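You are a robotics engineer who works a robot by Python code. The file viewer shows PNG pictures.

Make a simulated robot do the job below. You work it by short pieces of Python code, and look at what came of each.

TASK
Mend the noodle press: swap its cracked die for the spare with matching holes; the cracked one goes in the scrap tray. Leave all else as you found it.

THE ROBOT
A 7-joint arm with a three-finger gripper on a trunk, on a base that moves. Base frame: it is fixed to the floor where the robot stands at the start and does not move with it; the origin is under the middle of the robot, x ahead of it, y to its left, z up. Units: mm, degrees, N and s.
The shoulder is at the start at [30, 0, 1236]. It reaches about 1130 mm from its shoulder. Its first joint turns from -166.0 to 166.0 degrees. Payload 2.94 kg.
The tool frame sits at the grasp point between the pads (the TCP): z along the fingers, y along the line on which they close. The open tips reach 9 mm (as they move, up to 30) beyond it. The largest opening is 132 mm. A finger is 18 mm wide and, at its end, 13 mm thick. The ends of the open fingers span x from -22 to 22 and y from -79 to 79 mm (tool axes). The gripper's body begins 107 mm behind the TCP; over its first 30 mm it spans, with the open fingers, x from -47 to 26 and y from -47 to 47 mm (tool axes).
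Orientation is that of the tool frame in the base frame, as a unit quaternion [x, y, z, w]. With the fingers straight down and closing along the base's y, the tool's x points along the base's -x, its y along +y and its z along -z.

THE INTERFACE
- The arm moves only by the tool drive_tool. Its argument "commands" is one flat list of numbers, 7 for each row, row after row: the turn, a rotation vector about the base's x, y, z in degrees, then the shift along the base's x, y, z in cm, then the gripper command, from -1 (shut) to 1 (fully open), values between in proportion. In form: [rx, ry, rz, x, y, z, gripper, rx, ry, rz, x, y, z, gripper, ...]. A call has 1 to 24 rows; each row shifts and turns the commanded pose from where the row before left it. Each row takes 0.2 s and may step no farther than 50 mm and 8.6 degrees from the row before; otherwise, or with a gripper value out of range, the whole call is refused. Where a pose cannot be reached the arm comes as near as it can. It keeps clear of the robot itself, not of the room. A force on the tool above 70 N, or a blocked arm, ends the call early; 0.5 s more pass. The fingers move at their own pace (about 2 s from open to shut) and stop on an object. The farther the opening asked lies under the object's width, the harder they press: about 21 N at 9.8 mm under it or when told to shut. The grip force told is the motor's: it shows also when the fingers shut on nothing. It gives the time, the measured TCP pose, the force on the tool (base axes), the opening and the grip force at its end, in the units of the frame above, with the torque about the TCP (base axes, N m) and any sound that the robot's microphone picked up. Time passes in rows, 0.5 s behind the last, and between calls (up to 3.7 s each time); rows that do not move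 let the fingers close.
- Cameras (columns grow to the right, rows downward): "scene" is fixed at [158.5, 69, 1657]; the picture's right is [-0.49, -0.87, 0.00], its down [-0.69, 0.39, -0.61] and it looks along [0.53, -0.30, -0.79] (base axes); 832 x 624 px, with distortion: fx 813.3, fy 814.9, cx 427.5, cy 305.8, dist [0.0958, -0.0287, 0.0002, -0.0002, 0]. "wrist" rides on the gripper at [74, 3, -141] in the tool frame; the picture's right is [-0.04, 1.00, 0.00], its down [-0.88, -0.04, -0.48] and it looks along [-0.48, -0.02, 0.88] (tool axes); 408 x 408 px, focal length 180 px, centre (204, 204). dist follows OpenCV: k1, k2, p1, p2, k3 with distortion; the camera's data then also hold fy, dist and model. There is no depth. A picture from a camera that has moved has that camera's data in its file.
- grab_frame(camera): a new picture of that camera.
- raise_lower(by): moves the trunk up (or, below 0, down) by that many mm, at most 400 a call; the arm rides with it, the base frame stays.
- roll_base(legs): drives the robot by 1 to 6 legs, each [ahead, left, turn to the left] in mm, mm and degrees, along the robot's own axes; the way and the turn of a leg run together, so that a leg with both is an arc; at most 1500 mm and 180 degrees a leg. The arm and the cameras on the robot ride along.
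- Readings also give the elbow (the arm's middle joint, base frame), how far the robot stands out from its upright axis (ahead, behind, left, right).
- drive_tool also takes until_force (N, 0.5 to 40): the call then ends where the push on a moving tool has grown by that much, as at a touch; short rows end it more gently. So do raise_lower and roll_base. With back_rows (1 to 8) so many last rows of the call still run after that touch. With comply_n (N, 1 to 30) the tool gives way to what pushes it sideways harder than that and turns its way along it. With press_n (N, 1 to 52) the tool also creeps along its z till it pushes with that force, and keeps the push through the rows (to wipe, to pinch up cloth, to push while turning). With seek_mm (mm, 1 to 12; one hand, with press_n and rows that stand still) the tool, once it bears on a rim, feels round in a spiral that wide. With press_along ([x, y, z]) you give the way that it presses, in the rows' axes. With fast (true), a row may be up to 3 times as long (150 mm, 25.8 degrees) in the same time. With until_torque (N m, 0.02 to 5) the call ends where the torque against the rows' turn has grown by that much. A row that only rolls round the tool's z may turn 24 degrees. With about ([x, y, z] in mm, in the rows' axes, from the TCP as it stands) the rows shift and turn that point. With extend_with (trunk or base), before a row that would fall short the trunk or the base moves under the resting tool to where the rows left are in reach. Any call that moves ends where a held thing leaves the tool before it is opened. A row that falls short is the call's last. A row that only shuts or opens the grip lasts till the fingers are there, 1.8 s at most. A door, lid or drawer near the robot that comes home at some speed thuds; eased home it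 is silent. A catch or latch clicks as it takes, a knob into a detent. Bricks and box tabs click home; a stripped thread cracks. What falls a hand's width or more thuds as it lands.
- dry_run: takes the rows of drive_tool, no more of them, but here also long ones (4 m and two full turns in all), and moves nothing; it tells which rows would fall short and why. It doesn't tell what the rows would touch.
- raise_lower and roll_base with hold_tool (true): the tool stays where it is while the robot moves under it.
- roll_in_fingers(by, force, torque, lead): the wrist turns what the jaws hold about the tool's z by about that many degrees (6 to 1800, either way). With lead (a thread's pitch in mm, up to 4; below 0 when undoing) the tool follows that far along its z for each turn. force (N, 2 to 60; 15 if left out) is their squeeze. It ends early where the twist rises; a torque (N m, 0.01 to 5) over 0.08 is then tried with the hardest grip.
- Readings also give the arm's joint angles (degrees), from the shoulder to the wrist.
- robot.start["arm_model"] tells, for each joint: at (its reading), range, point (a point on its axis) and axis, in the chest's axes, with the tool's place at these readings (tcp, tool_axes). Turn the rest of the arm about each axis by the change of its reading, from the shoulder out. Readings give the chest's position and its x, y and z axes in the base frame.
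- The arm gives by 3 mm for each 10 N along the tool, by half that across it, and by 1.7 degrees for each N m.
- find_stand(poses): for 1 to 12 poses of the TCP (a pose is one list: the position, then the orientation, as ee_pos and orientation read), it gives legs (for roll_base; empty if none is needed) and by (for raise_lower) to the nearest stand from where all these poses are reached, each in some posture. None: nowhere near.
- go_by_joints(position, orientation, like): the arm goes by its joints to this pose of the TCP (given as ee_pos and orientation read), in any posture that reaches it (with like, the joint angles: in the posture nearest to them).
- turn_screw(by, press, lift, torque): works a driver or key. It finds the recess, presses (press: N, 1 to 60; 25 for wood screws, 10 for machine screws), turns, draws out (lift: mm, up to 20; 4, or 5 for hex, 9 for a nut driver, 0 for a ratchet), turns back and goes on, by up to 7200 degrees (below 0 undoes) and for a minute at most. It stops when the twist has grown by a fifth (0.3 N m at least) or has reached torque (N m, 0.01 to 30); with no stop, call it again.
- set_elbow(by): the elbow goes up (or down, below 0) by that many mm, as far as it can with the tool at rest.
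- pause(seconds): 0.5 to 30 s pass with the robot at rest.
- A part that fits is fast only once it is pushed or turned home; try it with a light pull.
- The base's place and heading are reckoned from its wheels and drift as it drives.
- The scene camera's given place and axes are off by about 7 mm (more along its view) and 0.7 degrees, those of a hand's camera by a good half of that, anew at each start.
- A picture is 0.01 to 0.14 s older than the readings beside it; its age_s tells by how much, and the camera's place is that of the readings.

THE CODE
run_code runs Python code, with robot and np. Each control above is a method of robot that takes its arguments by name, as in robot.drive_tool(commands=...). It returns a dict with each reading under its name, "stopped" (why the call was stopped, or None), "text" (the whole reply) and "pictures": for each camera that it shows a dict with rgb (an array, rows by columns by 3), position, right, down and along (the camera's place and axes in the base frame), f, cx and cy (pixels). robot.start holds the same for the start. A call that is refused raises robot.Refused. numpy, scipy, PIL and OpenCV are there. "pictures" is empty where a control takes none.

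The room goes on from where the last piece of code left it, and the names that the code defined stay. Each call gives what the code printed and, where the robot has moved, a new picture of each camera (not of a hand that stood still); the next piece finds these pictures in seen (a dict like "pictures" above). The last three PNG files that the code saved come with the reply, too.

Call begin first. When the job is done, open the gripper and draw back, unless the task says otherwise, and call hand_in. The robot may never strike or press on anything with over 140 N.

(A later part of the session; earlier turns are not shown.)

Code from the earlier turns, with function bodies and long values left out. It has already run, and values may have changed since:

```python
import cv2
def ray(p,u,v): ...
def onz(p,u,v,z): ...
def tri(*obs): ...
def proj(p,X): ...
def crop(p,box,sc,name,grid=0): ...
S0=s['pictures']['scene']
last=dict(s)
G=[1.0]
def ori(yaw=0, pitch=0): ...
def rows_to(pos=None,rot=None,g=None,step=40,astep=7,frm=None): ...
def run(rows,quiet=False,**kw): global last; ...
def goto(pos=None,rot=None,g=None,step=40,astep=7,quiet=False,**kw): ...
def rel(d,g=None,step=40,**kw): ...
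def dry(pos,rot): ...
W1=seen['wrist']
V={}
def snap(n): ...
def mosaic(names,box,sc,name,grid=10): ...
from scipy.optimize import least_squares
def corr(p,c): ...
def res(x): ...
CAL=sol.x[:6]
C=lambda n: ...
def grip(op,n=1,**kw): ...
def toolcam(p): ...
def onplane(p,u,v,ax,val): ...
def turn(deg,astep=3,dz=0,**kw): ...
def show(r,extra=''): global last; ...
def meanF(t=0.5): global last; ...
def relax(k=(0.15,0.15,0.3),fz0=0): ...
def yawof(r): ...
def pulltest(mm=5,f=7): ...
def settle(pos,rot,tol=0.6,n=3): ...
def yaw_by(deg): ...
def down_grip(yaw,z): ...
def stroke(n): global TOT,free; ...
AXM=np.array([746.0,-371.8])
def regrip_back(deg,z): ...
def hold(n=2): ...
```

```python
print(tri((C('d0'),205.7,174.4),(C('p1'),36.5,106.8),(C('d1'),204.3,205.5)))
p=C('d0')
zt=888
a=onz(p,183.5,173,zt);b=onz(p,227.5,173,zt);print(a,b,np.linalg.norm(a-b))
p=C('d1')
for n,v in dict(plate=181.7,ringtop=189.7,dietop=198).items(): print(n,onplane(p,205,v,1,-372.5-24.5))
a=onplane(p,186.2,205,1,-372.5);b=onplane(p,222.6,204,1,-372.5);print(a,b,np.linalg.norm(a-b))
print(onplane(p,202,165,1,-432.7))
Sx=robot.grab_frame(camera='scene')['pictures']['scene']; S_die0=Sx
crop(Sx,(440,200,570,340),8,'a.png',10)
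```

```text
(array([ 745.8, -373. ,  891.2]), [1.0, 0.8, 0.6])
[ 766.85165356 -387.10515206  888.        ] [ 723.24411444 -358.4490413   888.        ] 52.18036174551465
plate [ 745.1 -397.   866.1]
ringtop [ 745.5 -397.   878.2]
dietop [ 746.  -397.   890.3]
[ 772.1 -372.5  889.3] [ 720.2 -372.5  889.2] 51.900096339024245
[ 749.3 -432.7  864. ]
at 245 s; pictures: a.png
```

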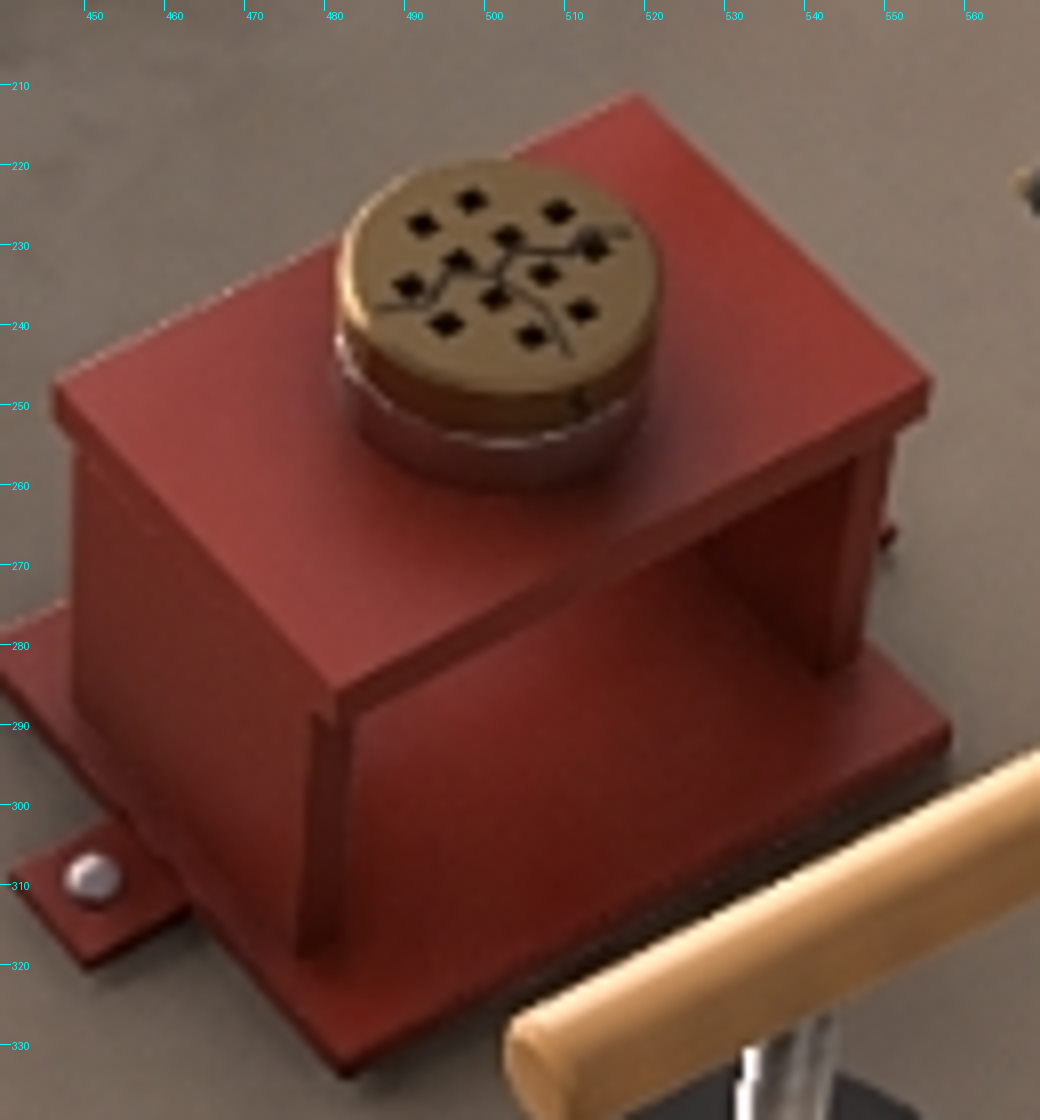

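```python
run(rows_to([746,-450,975],ori(93,0),step=20,astep=5)+hold(),quiet=True)
grip(28,quiet=True)
run(rows_to([*AXM,935],ori(93,0),step=20)+hold(),quiet=True)
settle([*AXM,935],ori(93,0)); show(last)
r=run([[0,0,0,0,0,-0.1,G[0]]]*24,until_force=3)
meanF(); show(last)
```

```text
pos [746.8, -370.9, 933.9] z [ 0.    -0.003] yaw 93.0 F [-0.2, -0.1, 0.2] T [0.02, 0.01, 0.01] op 28.4 gf 0.0 
   | mean force: [0.1, 0.28, -0.58]
pos [746.2, -373.2, 919.1] z [ 0. -0.] yaw 93.0 F [0.7, 0.7, -0.5] T [-0.01, 0.0, 0.02] op 28.0 gf 0.0 
   | stopped in row 17: the force on the tool changed by as much as was asked; the commanded pose now lies on the row's line, as far along as the tool got
pos [747.4, -371.4, 921.0] z [ 0.    -0.003] yaw 93.0 F [-0.5, 0.6, -0.3] T [0.02, 0.01, -0.01] op 28.2 gf 0.2 
   | mean force: [-0.54, -0.25, 0.98]
at 258 s; pictures: scene, wrist
```

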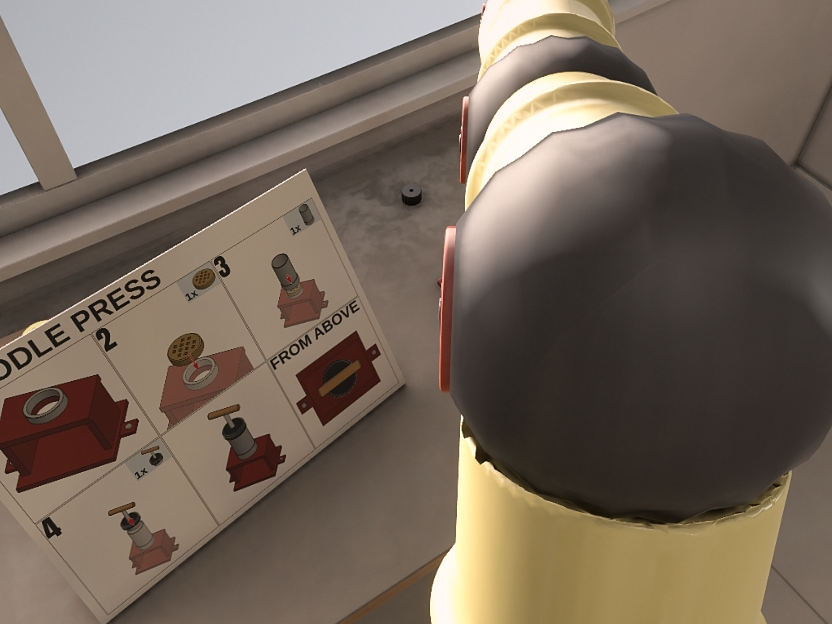

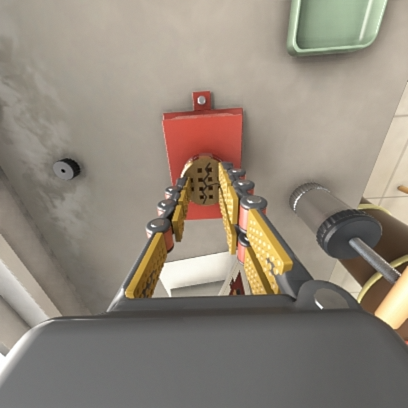

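```python
run([[0,0,0,0,0,0.5,G[0]]]+hold(1),quiet=True)
grip(68,quiet=True)
run([[0,0,0,-0.02,0,-0.3,G[0]]]*5+hold(2),until_force=4)
snap('e0')
grip(0); print(meanF()); show(last)
snap('e1'); P_DIE=np.array(last['ee_pos'])
r=run([[0,0,0,0,0,0.1,G[0]]]*10+hold(),until_force=9)
snap('e2')
mosaic(['e0','e1','e2'],(150,130,260,240),5,'a.png')
```

```text
pos [745.9, -371.5, 910.9] z [ 0. -0.] yaw 93.0 F [-0.4, -0.7, -0.2] T [0.03, -0.02, 0.03] op 68.4 gf 0.0 
   | mean force: [0.22, 0.29, -0.09]
pos [745.6, -371.0, 910.8] z [-0.003 -0.   ] yaw 92.9 F [0.1, -0.5, 0.4] T [-0.03, -0.06, -0.02] op 51.3 gf 20.7 
   | mean force: [-0.03, -0.01, 0.27]
[ 0.21 -0.46  0.05]
pos [745.7, -371.0, 910.8] z [-0.004  0.001] yaw 93.1 F [-1.0, 1.1, 0.5] T [0.0, -0.08, 0.0] op 51.3 gf 20.5 
   | mean force: [0.21, -0.46, 0.05]
pos [744.4, -371.4, 920.5] z [-0.004  0.001] yaw 92.9 F [0.4, -1.2, -2.1] T [0.0, 0.01, -0.01] op 51.3 gf 20.9 
   | mean force: [-0.19, 0.21, -1.92]
at 266 s; pictures: scene, wrist, t.png, a.png
```

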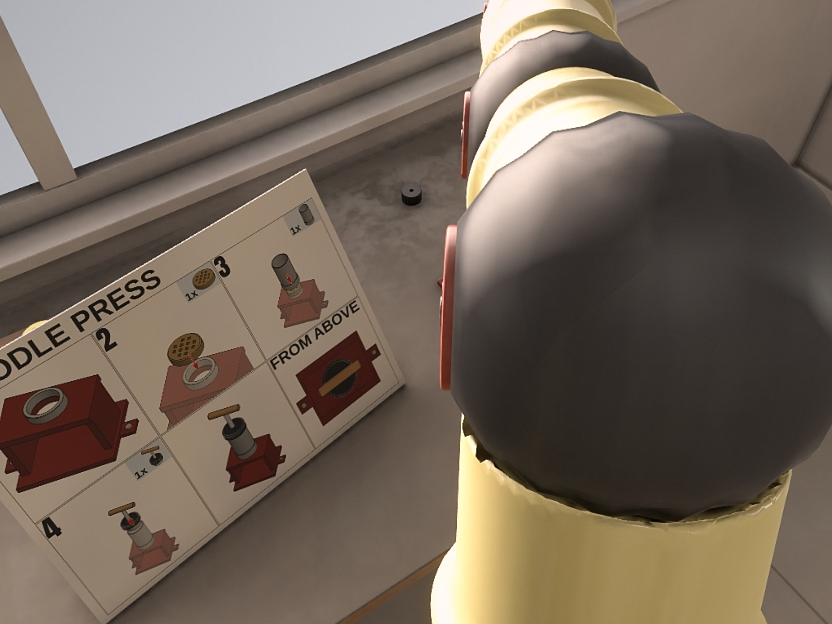

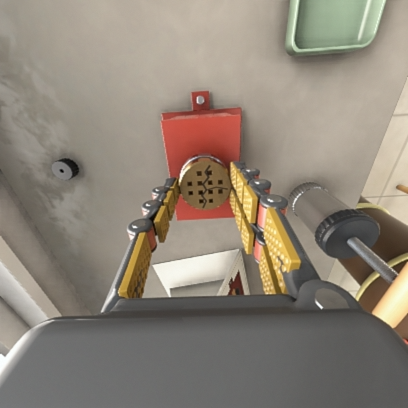

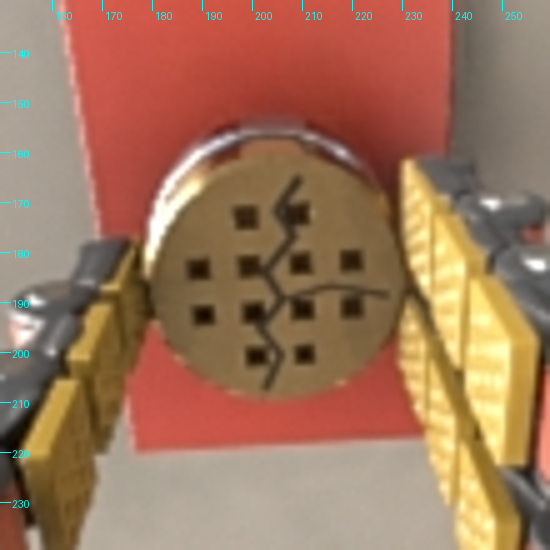

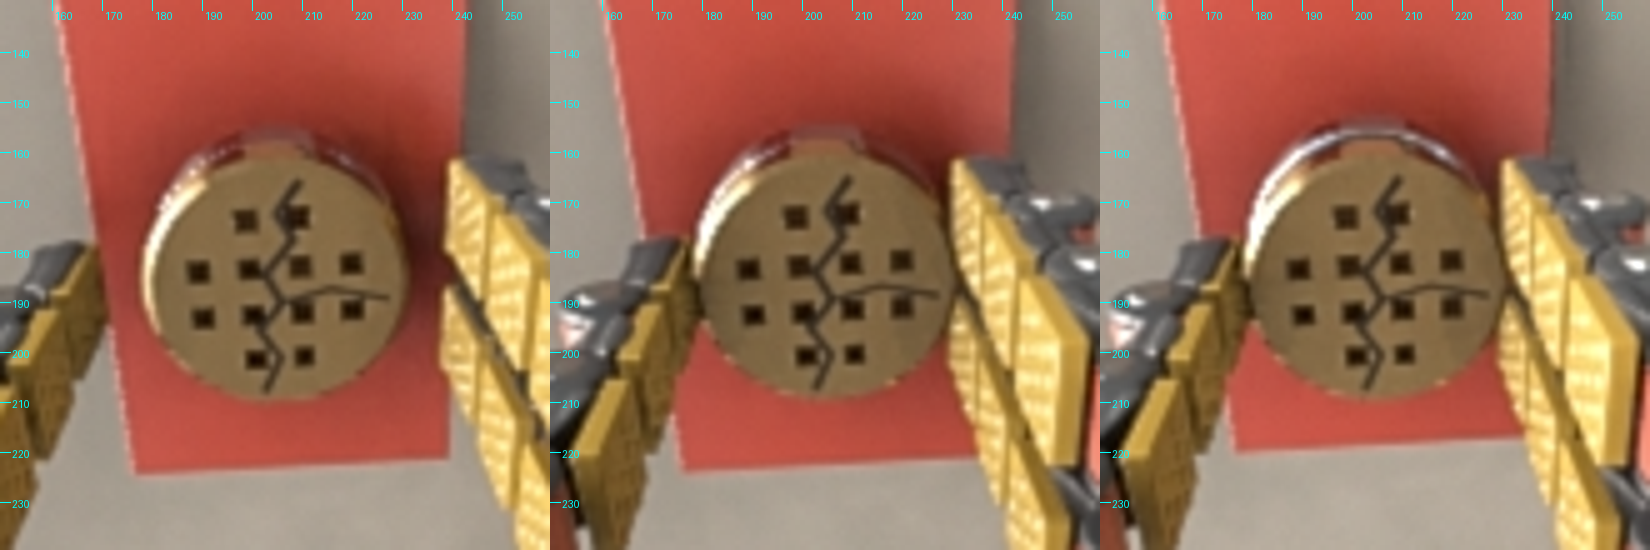

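```python
run([[0,0,0,0,0,0.5,G[0]]]*4+[[0,0,0,0,0,1,G[0]]]*3+hold(),quiet=True)
run(rows_to([746,-330,960],None,step=15)+hold(3)); snap('r0')
run(rows_to([690,-490,960],ori(90,0),step=20)+hold(),quiet=True)
run(rows_to([600,-550,900],ori(90,0),step=20)+hold(3)); snap('t0')
crop(V['r0'],(150,90,260,200),8,'a.png',10)
crop(V['t0'],(110,80,300,240),6,'b.png',10)
```

```text
pos [747.5, -330.6, 958.5] z [-0.004  0.001] yaw 93.1 F [0.4, -0.3, -2.4] T [0.02, 0.01, 0.01] op 51.3 gf 20.7 
   | mean force: [-0.16, 0.27, -2.04]
pos [601.7, -550.6, 899.6] z [0.003 0.003] yaw 89.8 F [-0.3, -0.5, -1.3] T [0.0, 0.0, 0.04] op 51.3 gf 20.4 
   | mean force: [-0.47, -0.1, -2.2]
at 273 s; pictures: scene, wrist, a.png, b.png
```

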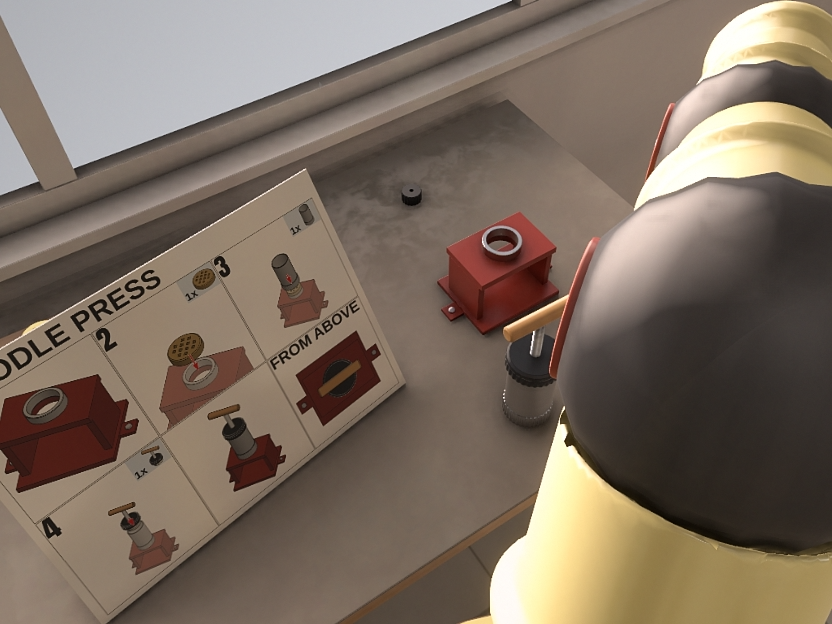

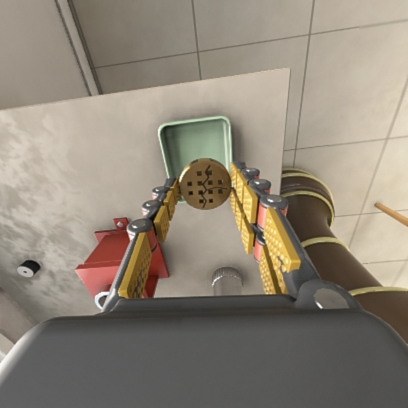

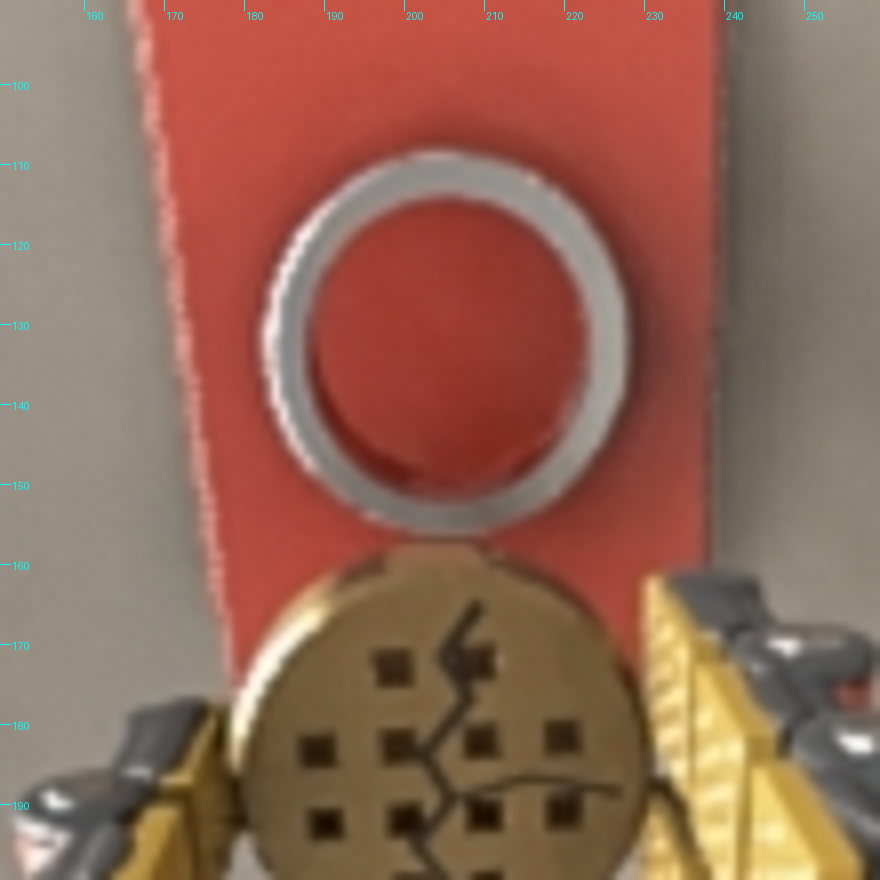

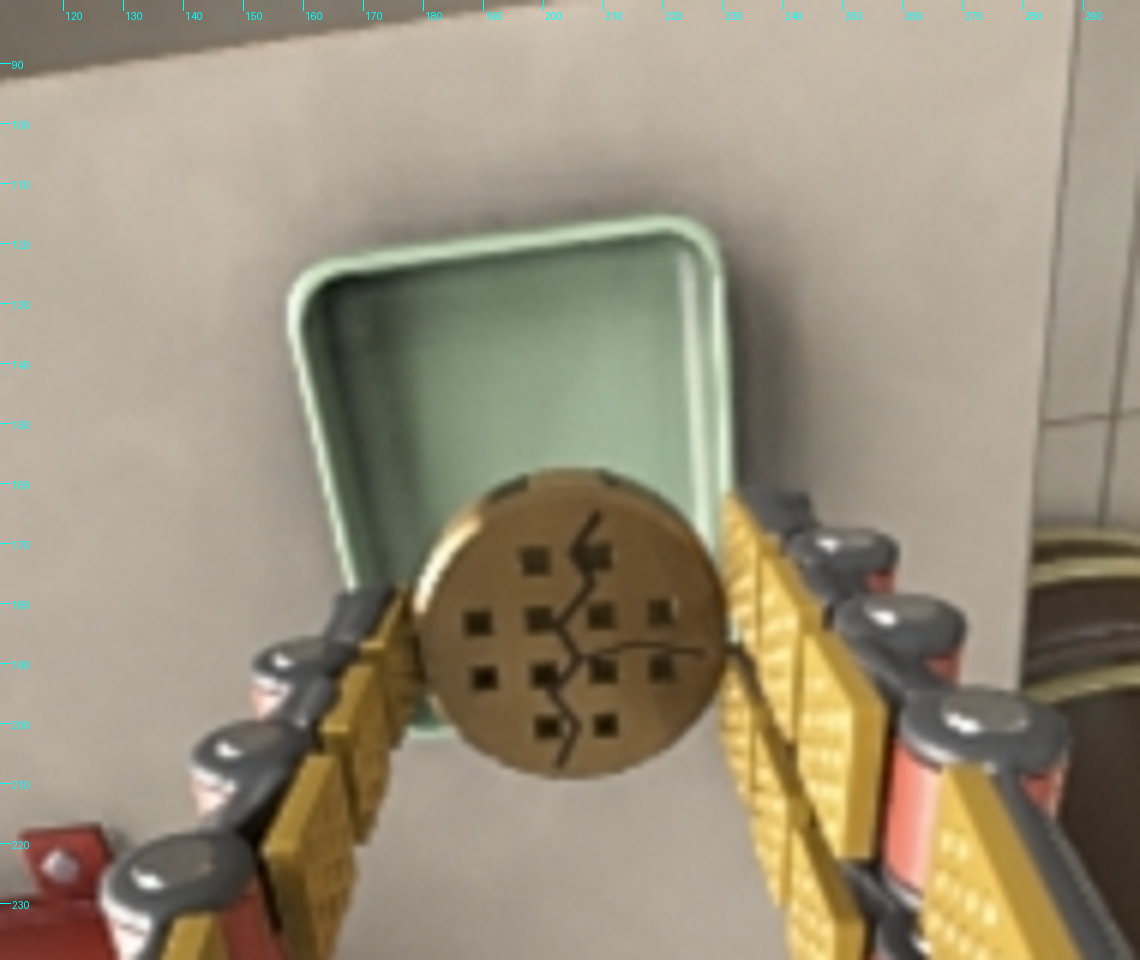

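```python
p=C('t0')
for uv in [(156.5,124),(229,113),(172.5,203),(231.5,185)]: print(onz(p,*uv,808).round(1))
print('ring',onz(C('r0'),205.3,133.3,878))
print(tri((C('a1'),141.5,103),(S0,661,333)),tri((C('a1'),151.5,145.5),(S0,615,290)),tri((C('a1'),107.5,150.5),(S0,673,256)))
yaw_by(-86)
snap('t1'); show(last); crop(V['t1'],(110,80,300,240),6,'b.png',10)
```

```text
[ 655.2 -604.7  808. ]
[ 568.8 -611.8  808. ]
[ 650.9 -496.8  808. ]
[ 564.1 -521.1  808. ]
ring [ 745.33388088 -371.90885489  878.        ]
(array([ 558.5, -507.8,  781.9]), [2.4, 2.4]) (array([ 653.6, -507.2,  770.6]), [3.4, 3.4]) (array([ 663.3, -624. ,  766. ]), [0.6, 0.6])
pos [599.1, -549.4, 898.5] z [ 0.    -0.006] yaw 3.6 F [-0.4, -0.3, -1.5] T [0.0, 0.02, -0.05] op 51.3 gf 20.5
at 276 s; pictures: scene, wrist, b.png
```

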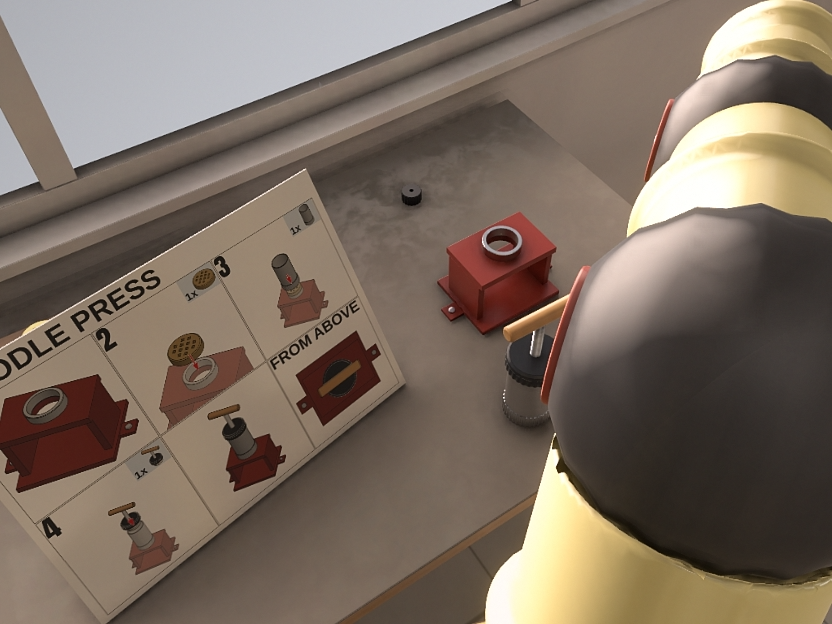

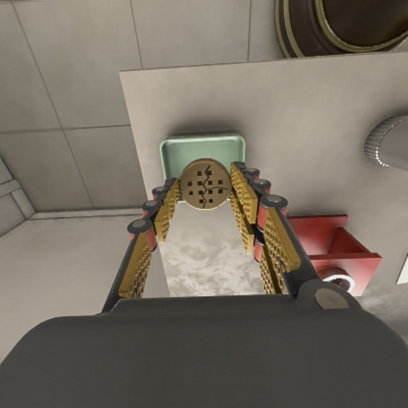

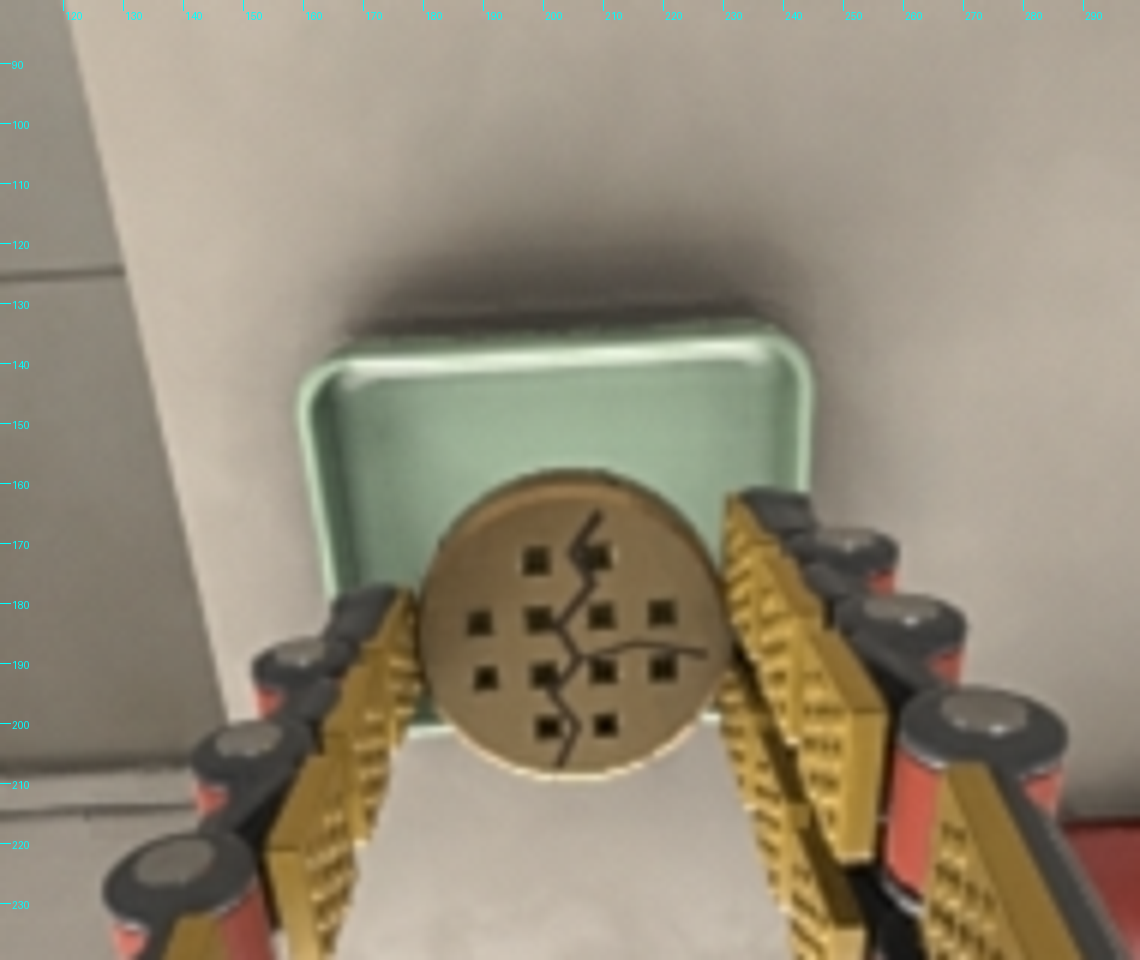

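```python
p=C('t1')
e=[onz(p,*uv,806) for uv in [(159.2,150),(244.7,146),(200,136.5),(177,202.5)]]; print(np.round(e,1))
p=C('t0')
e=[onz(p,*uv,806) for uv in [(162,150),(231.3,150),(195,118.5),(180,202.5)]]; print(np.round(e,1))
TR=np.array([608.5,-556.])
run(rows_to([*TR,850],ori(3.5,0),step=15)+hold(),quiet=True); settle([*TR,850],ori(3.5,0)); show(last)
r=run([[0,0,0,0,0,-0.2,G[0]]]*22,until_force=3)
snap('t2'); crop(V['t2'],(110,100,300,260),6,'b.png',10)
```

```text
[[ 580.4 -609.4  806. ]
 [ 574.3 -500.3  806. ]
 [ 563.5 -557.   806. ]
 [ 656.7 -591.3  806. ]]
[[ 654.2 -573.7  806. ]
 [ 565.1 -568.9  806. ]
 [ 608.8 -608.1  806. ]
 [ 640.1 -496.   806. ]]
pos [608.8, -556.1, 850.1] z [-0.006 -0.002] yaw 3.3 F [-0.2, 0.7, -2.2] T [-0.03, 0.03, -0.01] op 51.3 gf 21.2 
   | mean force: [-0.17, 0.17, -2.11]
pos [607.3, -554.9, 819.6] z [-0.006 -0.   ] yaw 3.3 F [0.7, 0.0, -1.5] T [0.01, -0.07, -0.03] op 51.3 gf 20.8 
   | stopped in row 17: the force on the tool changed by as much as was asked; the commanded pose now lies on the row's line, as far along as the tool got
at 282 s; pictures: scene, wrist, b.png
```

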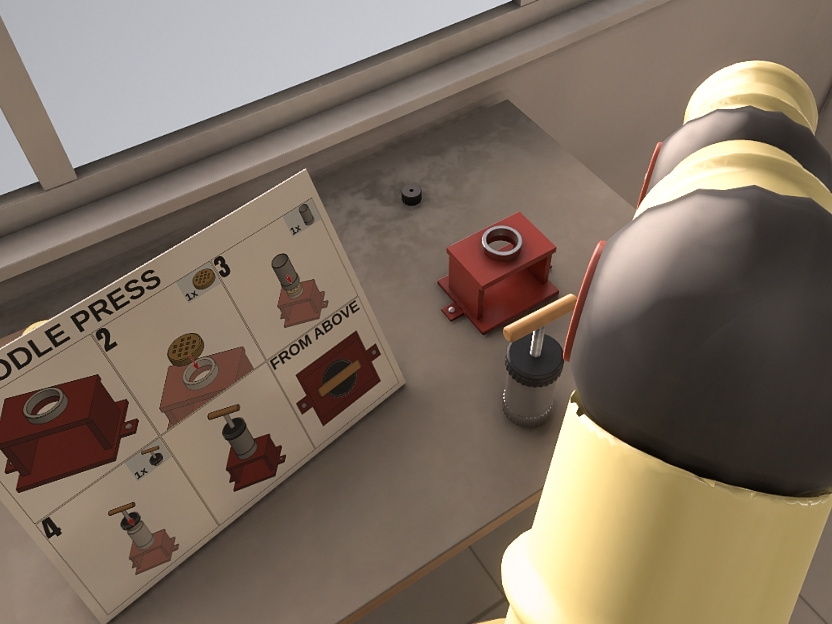

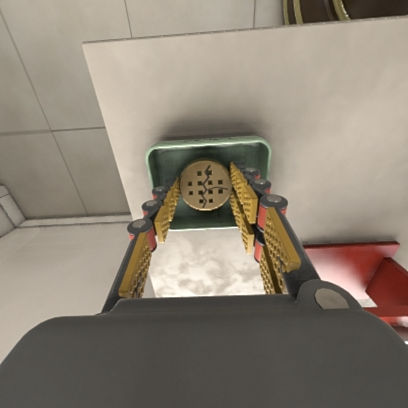

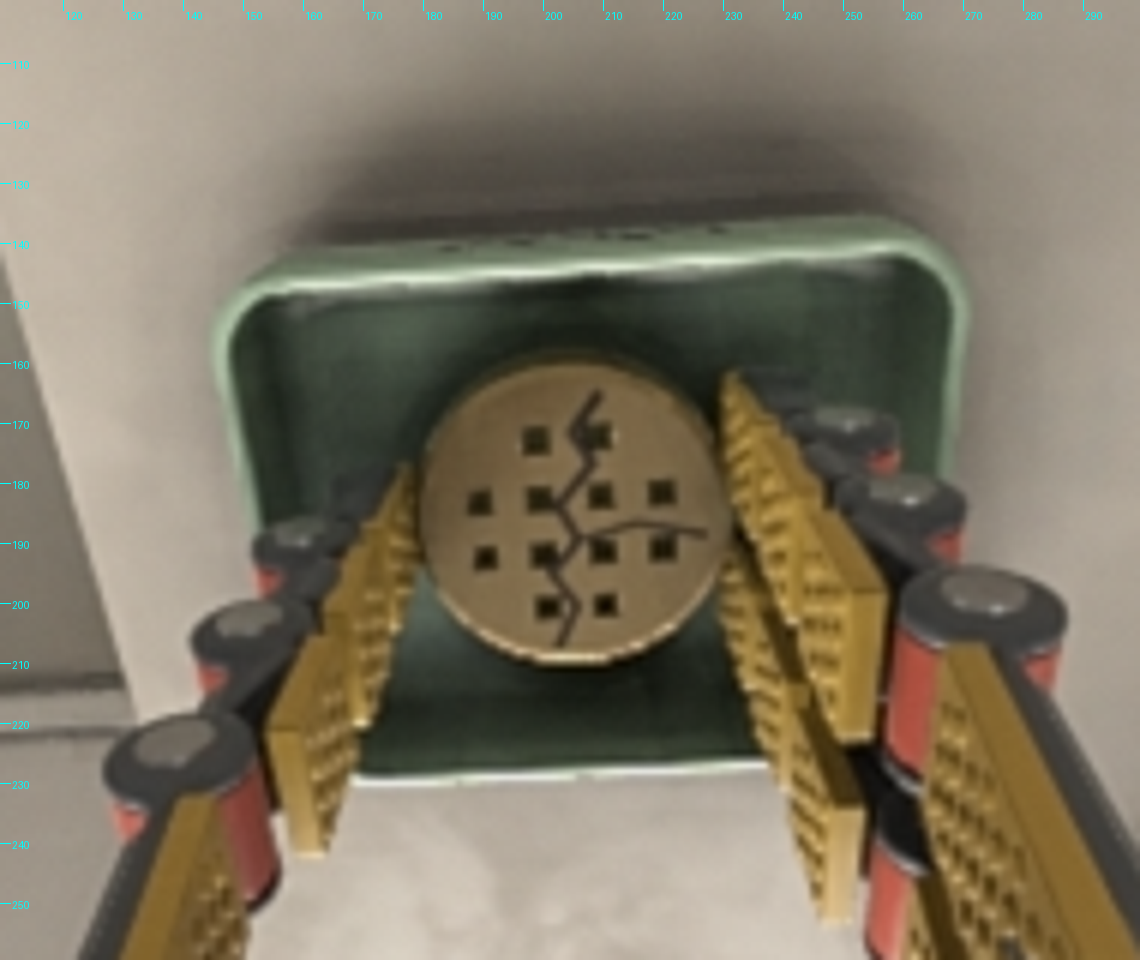

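```python
run([[0,0,0,0,0,-0.04,G[0]]]+hold(1),quiet=True)
grip(59)
run([[0,0,0,0,0,0.5,G[0]]]*6+[[0,0,0,0,0,2,G[0]]]*3+hold(),quiet=True); snap('t3')
run(rows_to([620,-540,1150],ori(0,0),step=35)+hold(),quiet=True)
grip(100,quiet=True)
crop(V['t3'],(110,80,300,240),5,'b.png',10)
dry([900,150,1150],ori(0,0))
dry([957,189,830],ori(0,0))
run(rows_to([750,-250,1170],ori(0,0),step=35),quiet=True)
run(rows_to([930,170,1150],ori(0,0),step=35)+hold(3)); print(last['elbow'],last['joint angles'])
snap('s0'); crop(V['s0'],(130,90,290,230),7,'a.png',10)
```

```text
pos [608.4, -555.6, 819.4] z [0. 0.] yaw 3.2 F [-0.2, 0.5, 0.4] T [0.02, 0.0, 0.01] op 58.3 gf 0.1 
   | mean force: [-0.01, 0.03, 0.17]
every row is in reach
every row is in reach
pos [932.1, 168.9, 1148.3] z [ 0.    -0.004] yaw 0.1 F [-0.1, -0.3, -0.5] T [-0.02, 0.0, -0.01] op 99.5 gf 0.1 
   | mean force: [0.1, 0.24, -0.2]
[514.5, 77.9, 1426.2] [-12.6, 36.1, 37.1, 23.4, -0.1, 83.1, 12.4]
at 297 s; pictures: scene, wrist, b.png, a.png
```

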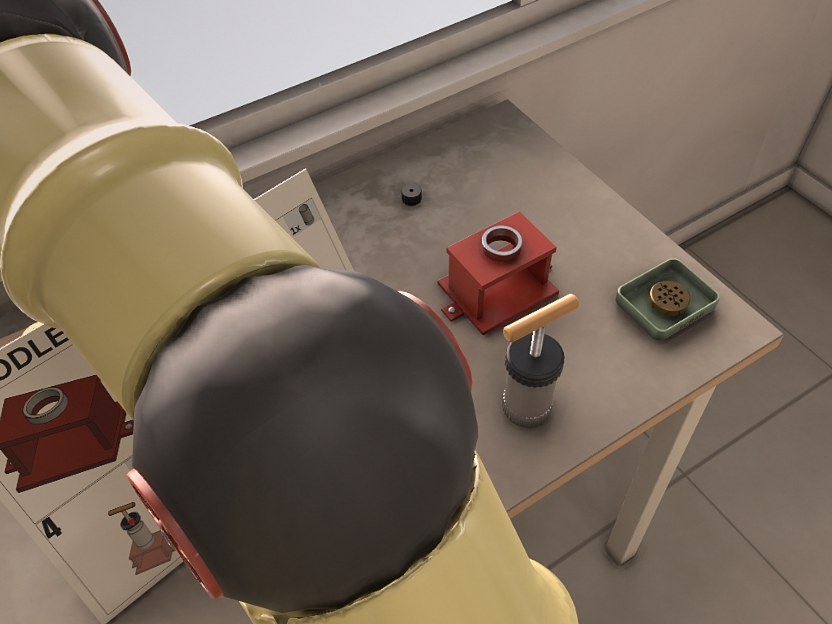

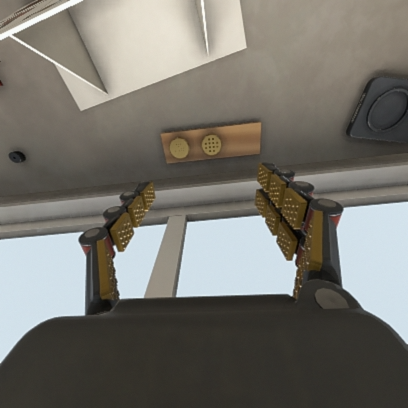

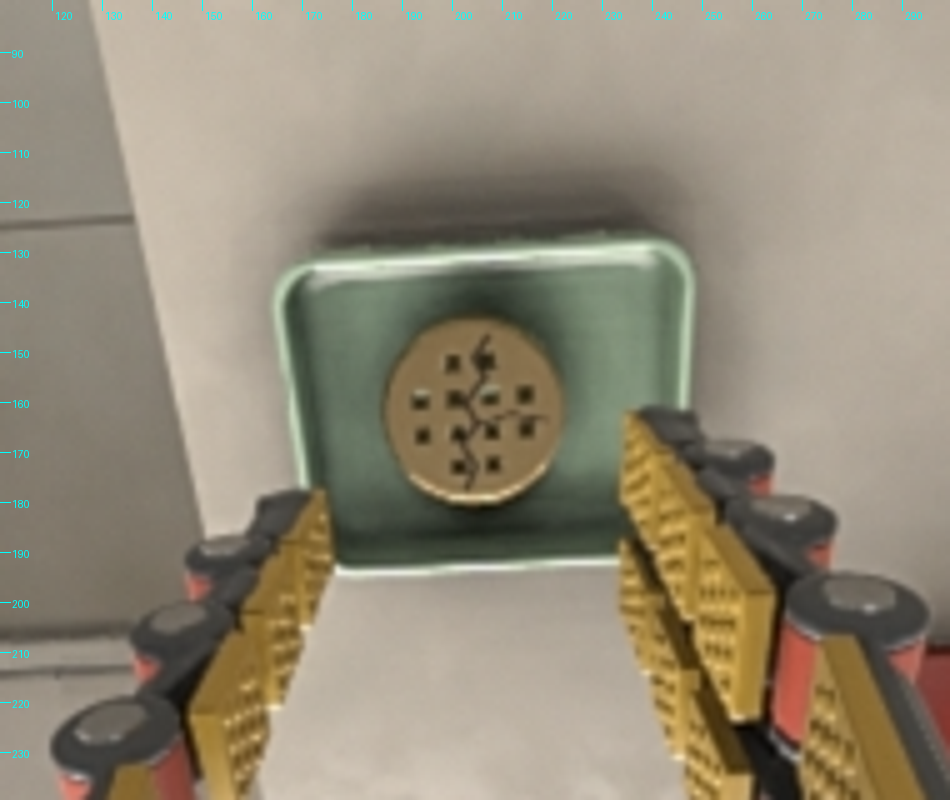

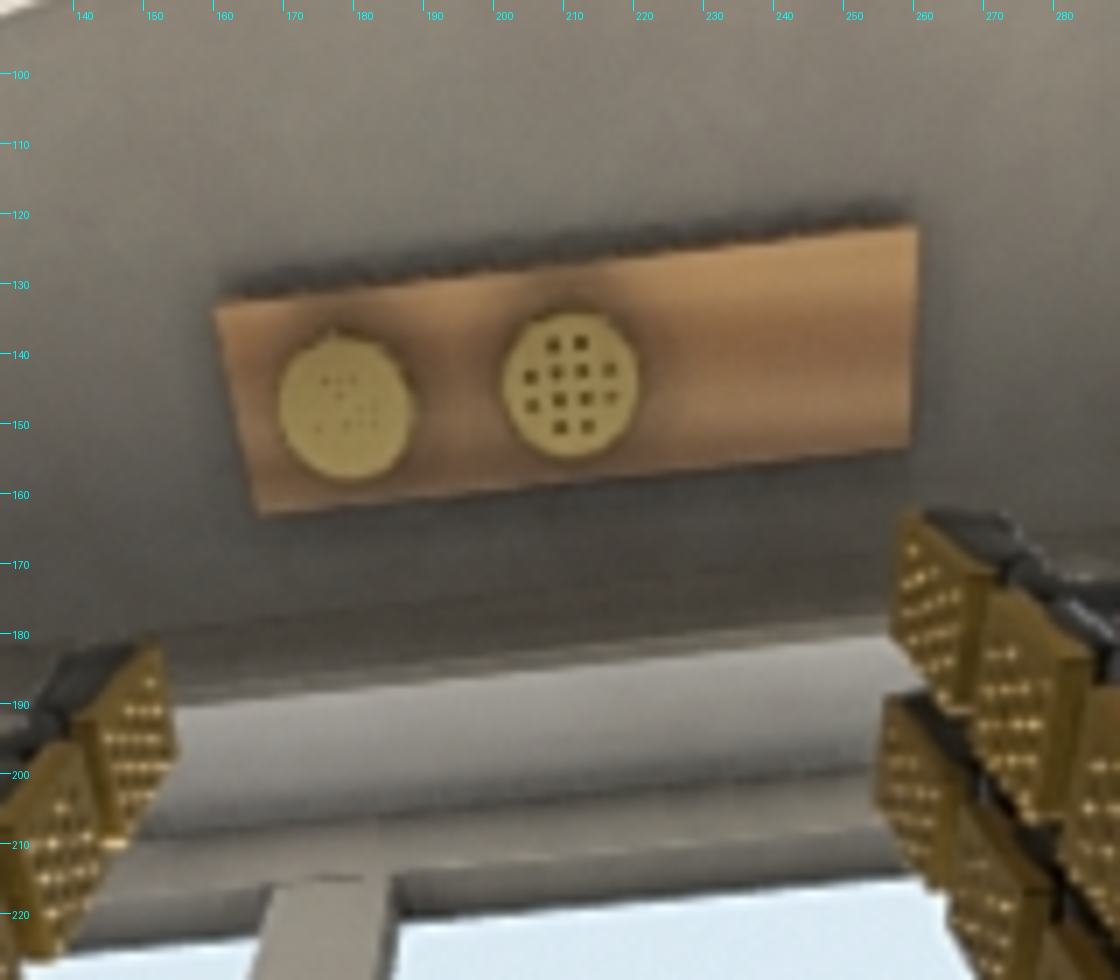

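```python
p=C('s0')
print('die',onz(p,211,144.7,805),onz(p,179,148,805), tri((p,211,144.7),(corr(W1,CAL),226.3,178.5)))
for z in (800,850,900,950,1000):
    print(z,onz(p,210,184,z).round(),onz(C('a1'),204,280,z).round(),onz(C('a2'),204,285,z).round())
crop(V['s0'],(100,150,300,260),6,'a.png',10)
print(onz(p,81,110,781),onz(p,246,47,781))
```

```text
die [953.03550206 186.05092662 805.        ] [957.44102626 101.62496202 805.        ] (array([950.1, 185.6, 820.6]), [0.0, 0.0])
800 [1065.  180.  800.] [1143. -395.  800.] [1250. -392.  800.]
850 [1045.  179.  850.] [1079. -392.  850.] [1085. -386.  850.]
900 [1024.  178.  900.] [1016. -389.  900.] [ 920. -379.  900.]
950 [1003.  178.  950.] [ 953. -385.  950.] [ 755. -373.  950.]
1000 [ 983.  177. 1000.] [ 890. -382. 1000.] [ 590. -366. 1000.]
[ 857.72622577 -137.54345497  781.        ] [754.65847927 269.2164642  781.        ]
at 297 s; pictures: a.png
```

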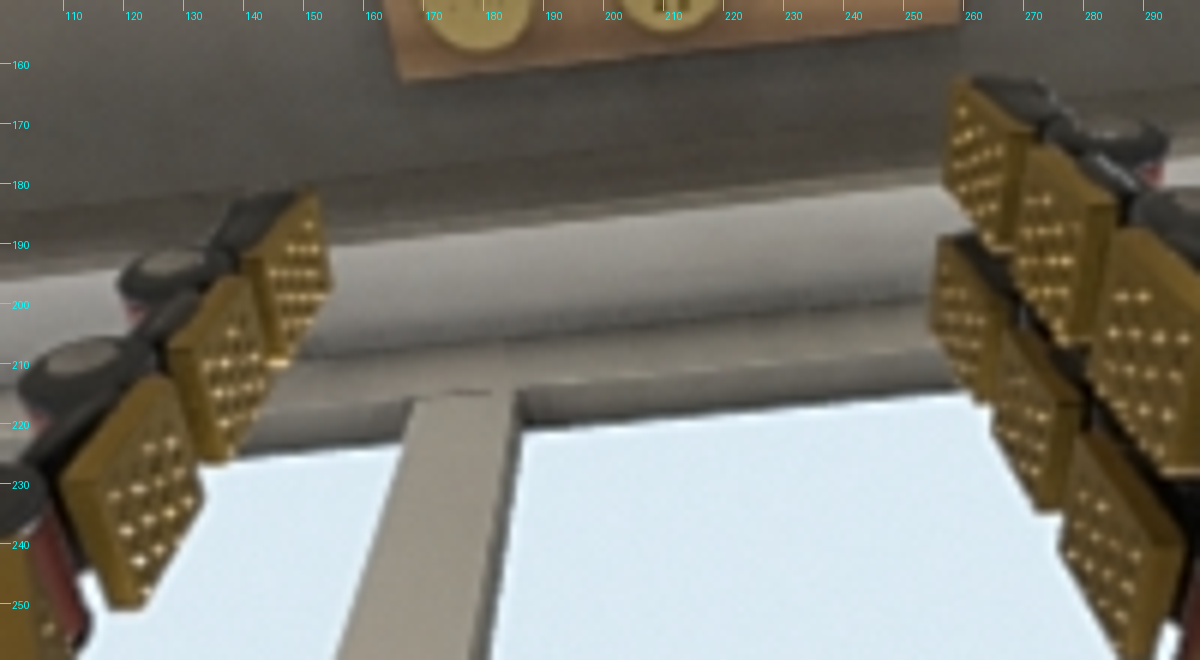

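```python
run(rows_to([950,150,930],ori(3,0),step=25)+hold(3)); print(last['elbow']); snap('s1')
run(rows_to([953,186,890],ori(3,0),step=15)+hold(3)); print(last['elbow']); snap('s2')
crop(V['s1'],(130,110,290,220),7,'a.png',10)
crop(V['s2'],(150,120,260,230),8,'b.png',10)
```

```text
pos [949.6, 151.5, 929.7] z [0.004 0.002] yaw 2.6 F [0.6, 0.7, 0.5] T [0.02, 0.03, 0.01] op 99.5 gf 0.0 
   | mean force: [0.06, -0.02, -0.34]
[554.5, 73.5, 1331.7]
pos [953.1, 185.1, 890.7] z [-0.002 -0.   ] yaw 3.1 F [0.4, 0.5, -0.1] T [0.01, 0.01, 0.0] op 99.5 gf 0.0 
   | mean force: [0.1, 0.16, -0.23]
[560.4, 90.2, 1297.6]
at 301 s; pictures: scene, wrist, a.png, b.png
```

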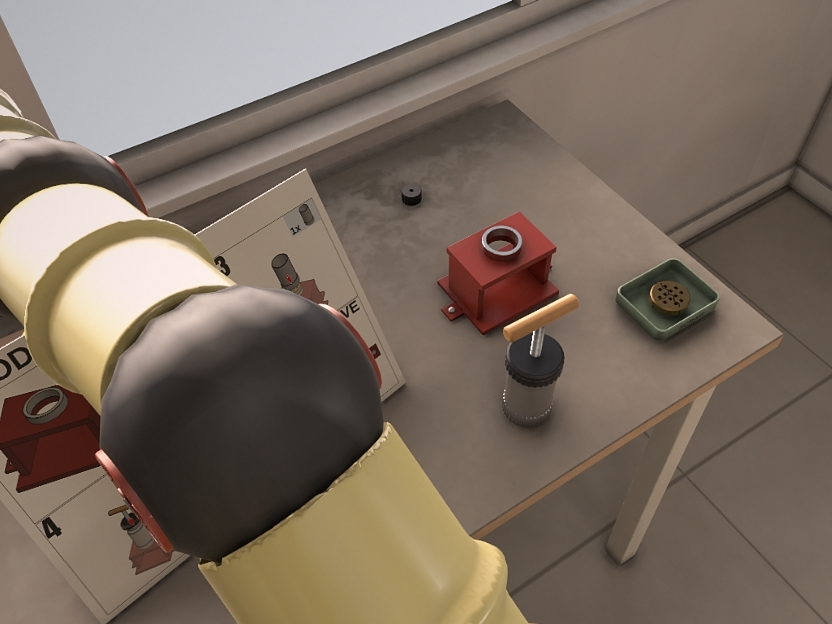

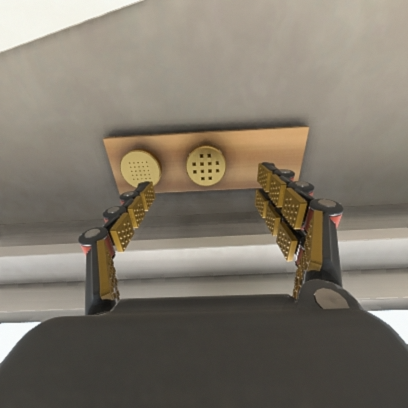

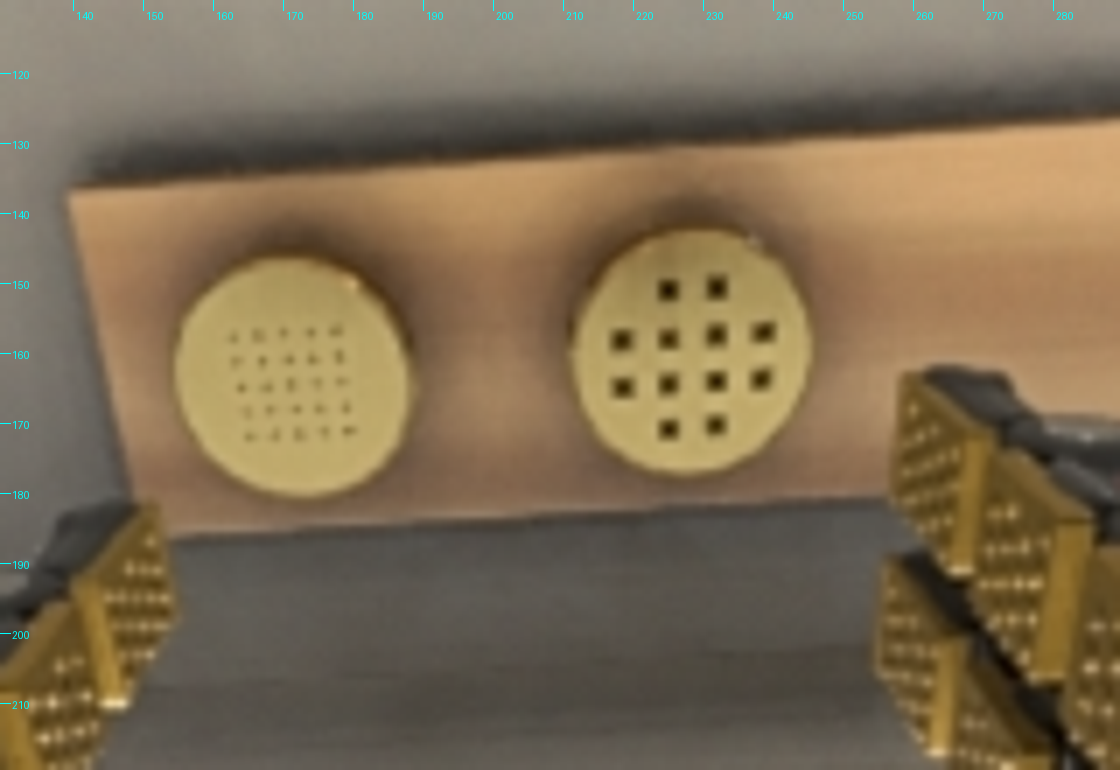

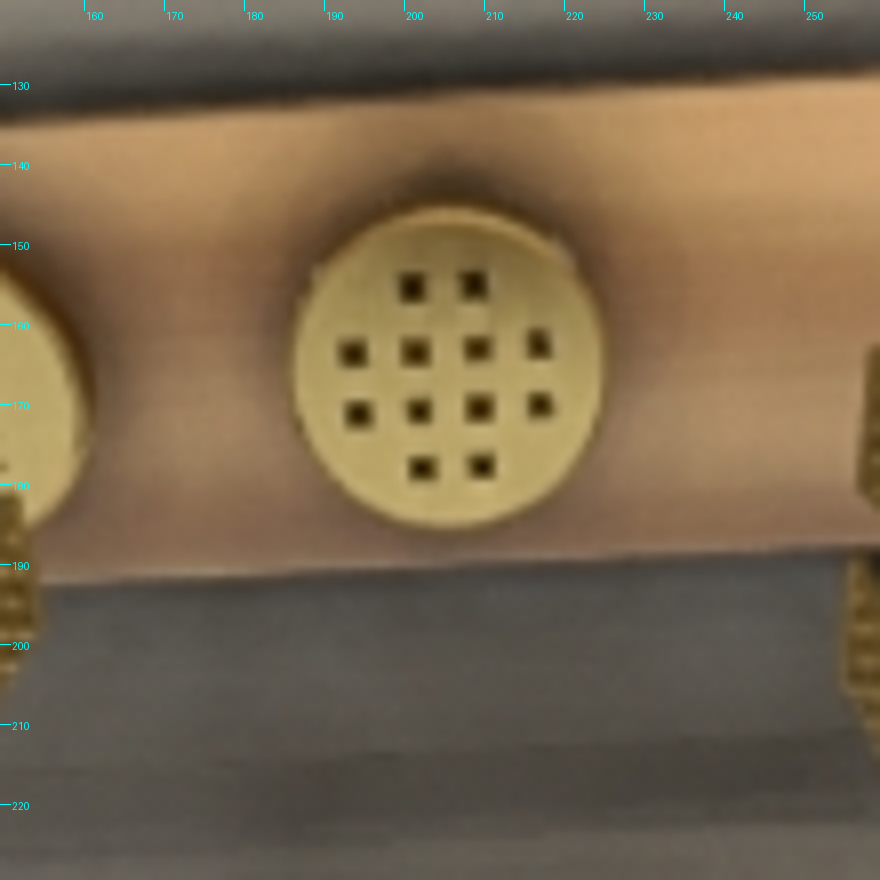

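```python
GRID=np.array([(a,b) for a in (-1.5,-.5,.5,1.5) for b in (-1.5,-.5,.5,1.5) if abs(a)+abs(b)<2.9])
def holes(pic,c,rad):
    g=pic['rgb'].astype(float).sum(2); u0,v0=int(c[0]),int(c[1])
    yy,xx=np.mgrid[:408,:408]; m=(xx-c[0])**2+(yy-c[1])**2<rad**2
    bg=np.median(g[m]); d=np.clip(bg*0.75-g,0,None)*m
    n,l=cv2.connectedComponents((d>0).astype(np.uint8))
    out=[]
    for i in range(1,n):
        k=l==i
        if k.sum()>=4: out.append(((xx*d)[k].sum()/d[k].sum(),(yy*d)[k].sum()/d[k].sum()))
    return np.array(out)
def fitdie(cam,H,z,pitch=None):
    def f(x):
        zz=x[3] if pitch else z; pp=pitch or x[3]
        P=np.array([onz(cam,u,v,zz)[:2] for u,v in H]); c,s_=np.cos(x[2]),np.sin(x[2])
        Gd=GRID@np.array([[c,s_],[-s_,c]])*pp+x[:2]
        return np.array([P[i]-Gd[np.argmin(np.linalg.norm(Gd-P[i],axis=1))] for i in range(len(P))]).ravel()
    c0=np.mean([onz(cam,u,v,z)[:2] for u,v in H],0)
    r=least_squares(f,[*c0,0.03,z if pitch else 10.]); return r.x[:2].round(2),round(np.degrees(r.x[2]),1),round(r.x[3],2),round(np.sqrt(np.mean(r.fun**2)),2)
for n,c,rad in [('s2',(205.3,166.5),16),('s1',(228.3,160.7),14)]:
    H=holes(V[n],c,rad); print(len(H),fitdie(C(n),H,805,10.0))
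He=np.array([(198.7,172.8),(189.2,183.2),(209.6,182.1),(219.8,181.6),(190.3,192.2),(210.4,200.2),(200.8,200.6)])
print(fitdie(C('e1'),He,890),V['e1']['tcp'])
print(fitdie(toolcam(V['e1']),He,20.5))
grip(28,quiet=True)
SP=np.array([953,186.])
run(rows_to([*SP,850],ori(3,0),step=15)+hold(),quiet=True); settle([*SP,850],ori(3,0)); show(last)
r=run([[0,0,0,0,0,-0.12,G[0]]]*24,until_force=3)
meanF(); show(last); snap('s3')
```

```text
11 (array([952.27, 183.84]), np.float64(5.4), np.float64(804.86), np.float64(0.86))
12 (array([953.04, 185.34]), np.float64(3.2), np.float64(806.22), np.float64(0.11))
(array([ 746.83, -371.7 ]), np.float64(3.3), np.float64(9.93), np.float64(0.07)) [ 745.7 -371.   910.8]
(array([ 0.91, -1.17]), np.float64(-0.2), np.float64(9.91), np.float64(0.07))
pos [952.3, 186.9, 850.3] z [-0.004  0.002] yaw 3.1 F [0.0, 0.8, 0.0] T [0.0, 0.02, -0.01] op 27.8 gf 0.2 
   | mean force: [-0.38, 0.13, 0.07]
pos [954.4, 186.2, 837.8] z [-0.004  0.002] yaw 3.1 F [0.6, -0.1, 1.5] T [-0.03, -0.01, 0.0] op 27.8 gf 0.0 
   | stopped in row 13: the force on the tool changed by as much as was asked; the commanded pose now lies on the row's line, as far along as the tool got
pos [954.4, 186.1, 837.8] z [-0.004  0.002] yaw 3.1 F [0.8, -0.2, 1.4] T [0.02, -0.01, 0.01] op 27.8 gf 0.0 
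   | mean force: [0.07, 0.08, 1.2]
at 310 s; pictures: scene, wrist
```

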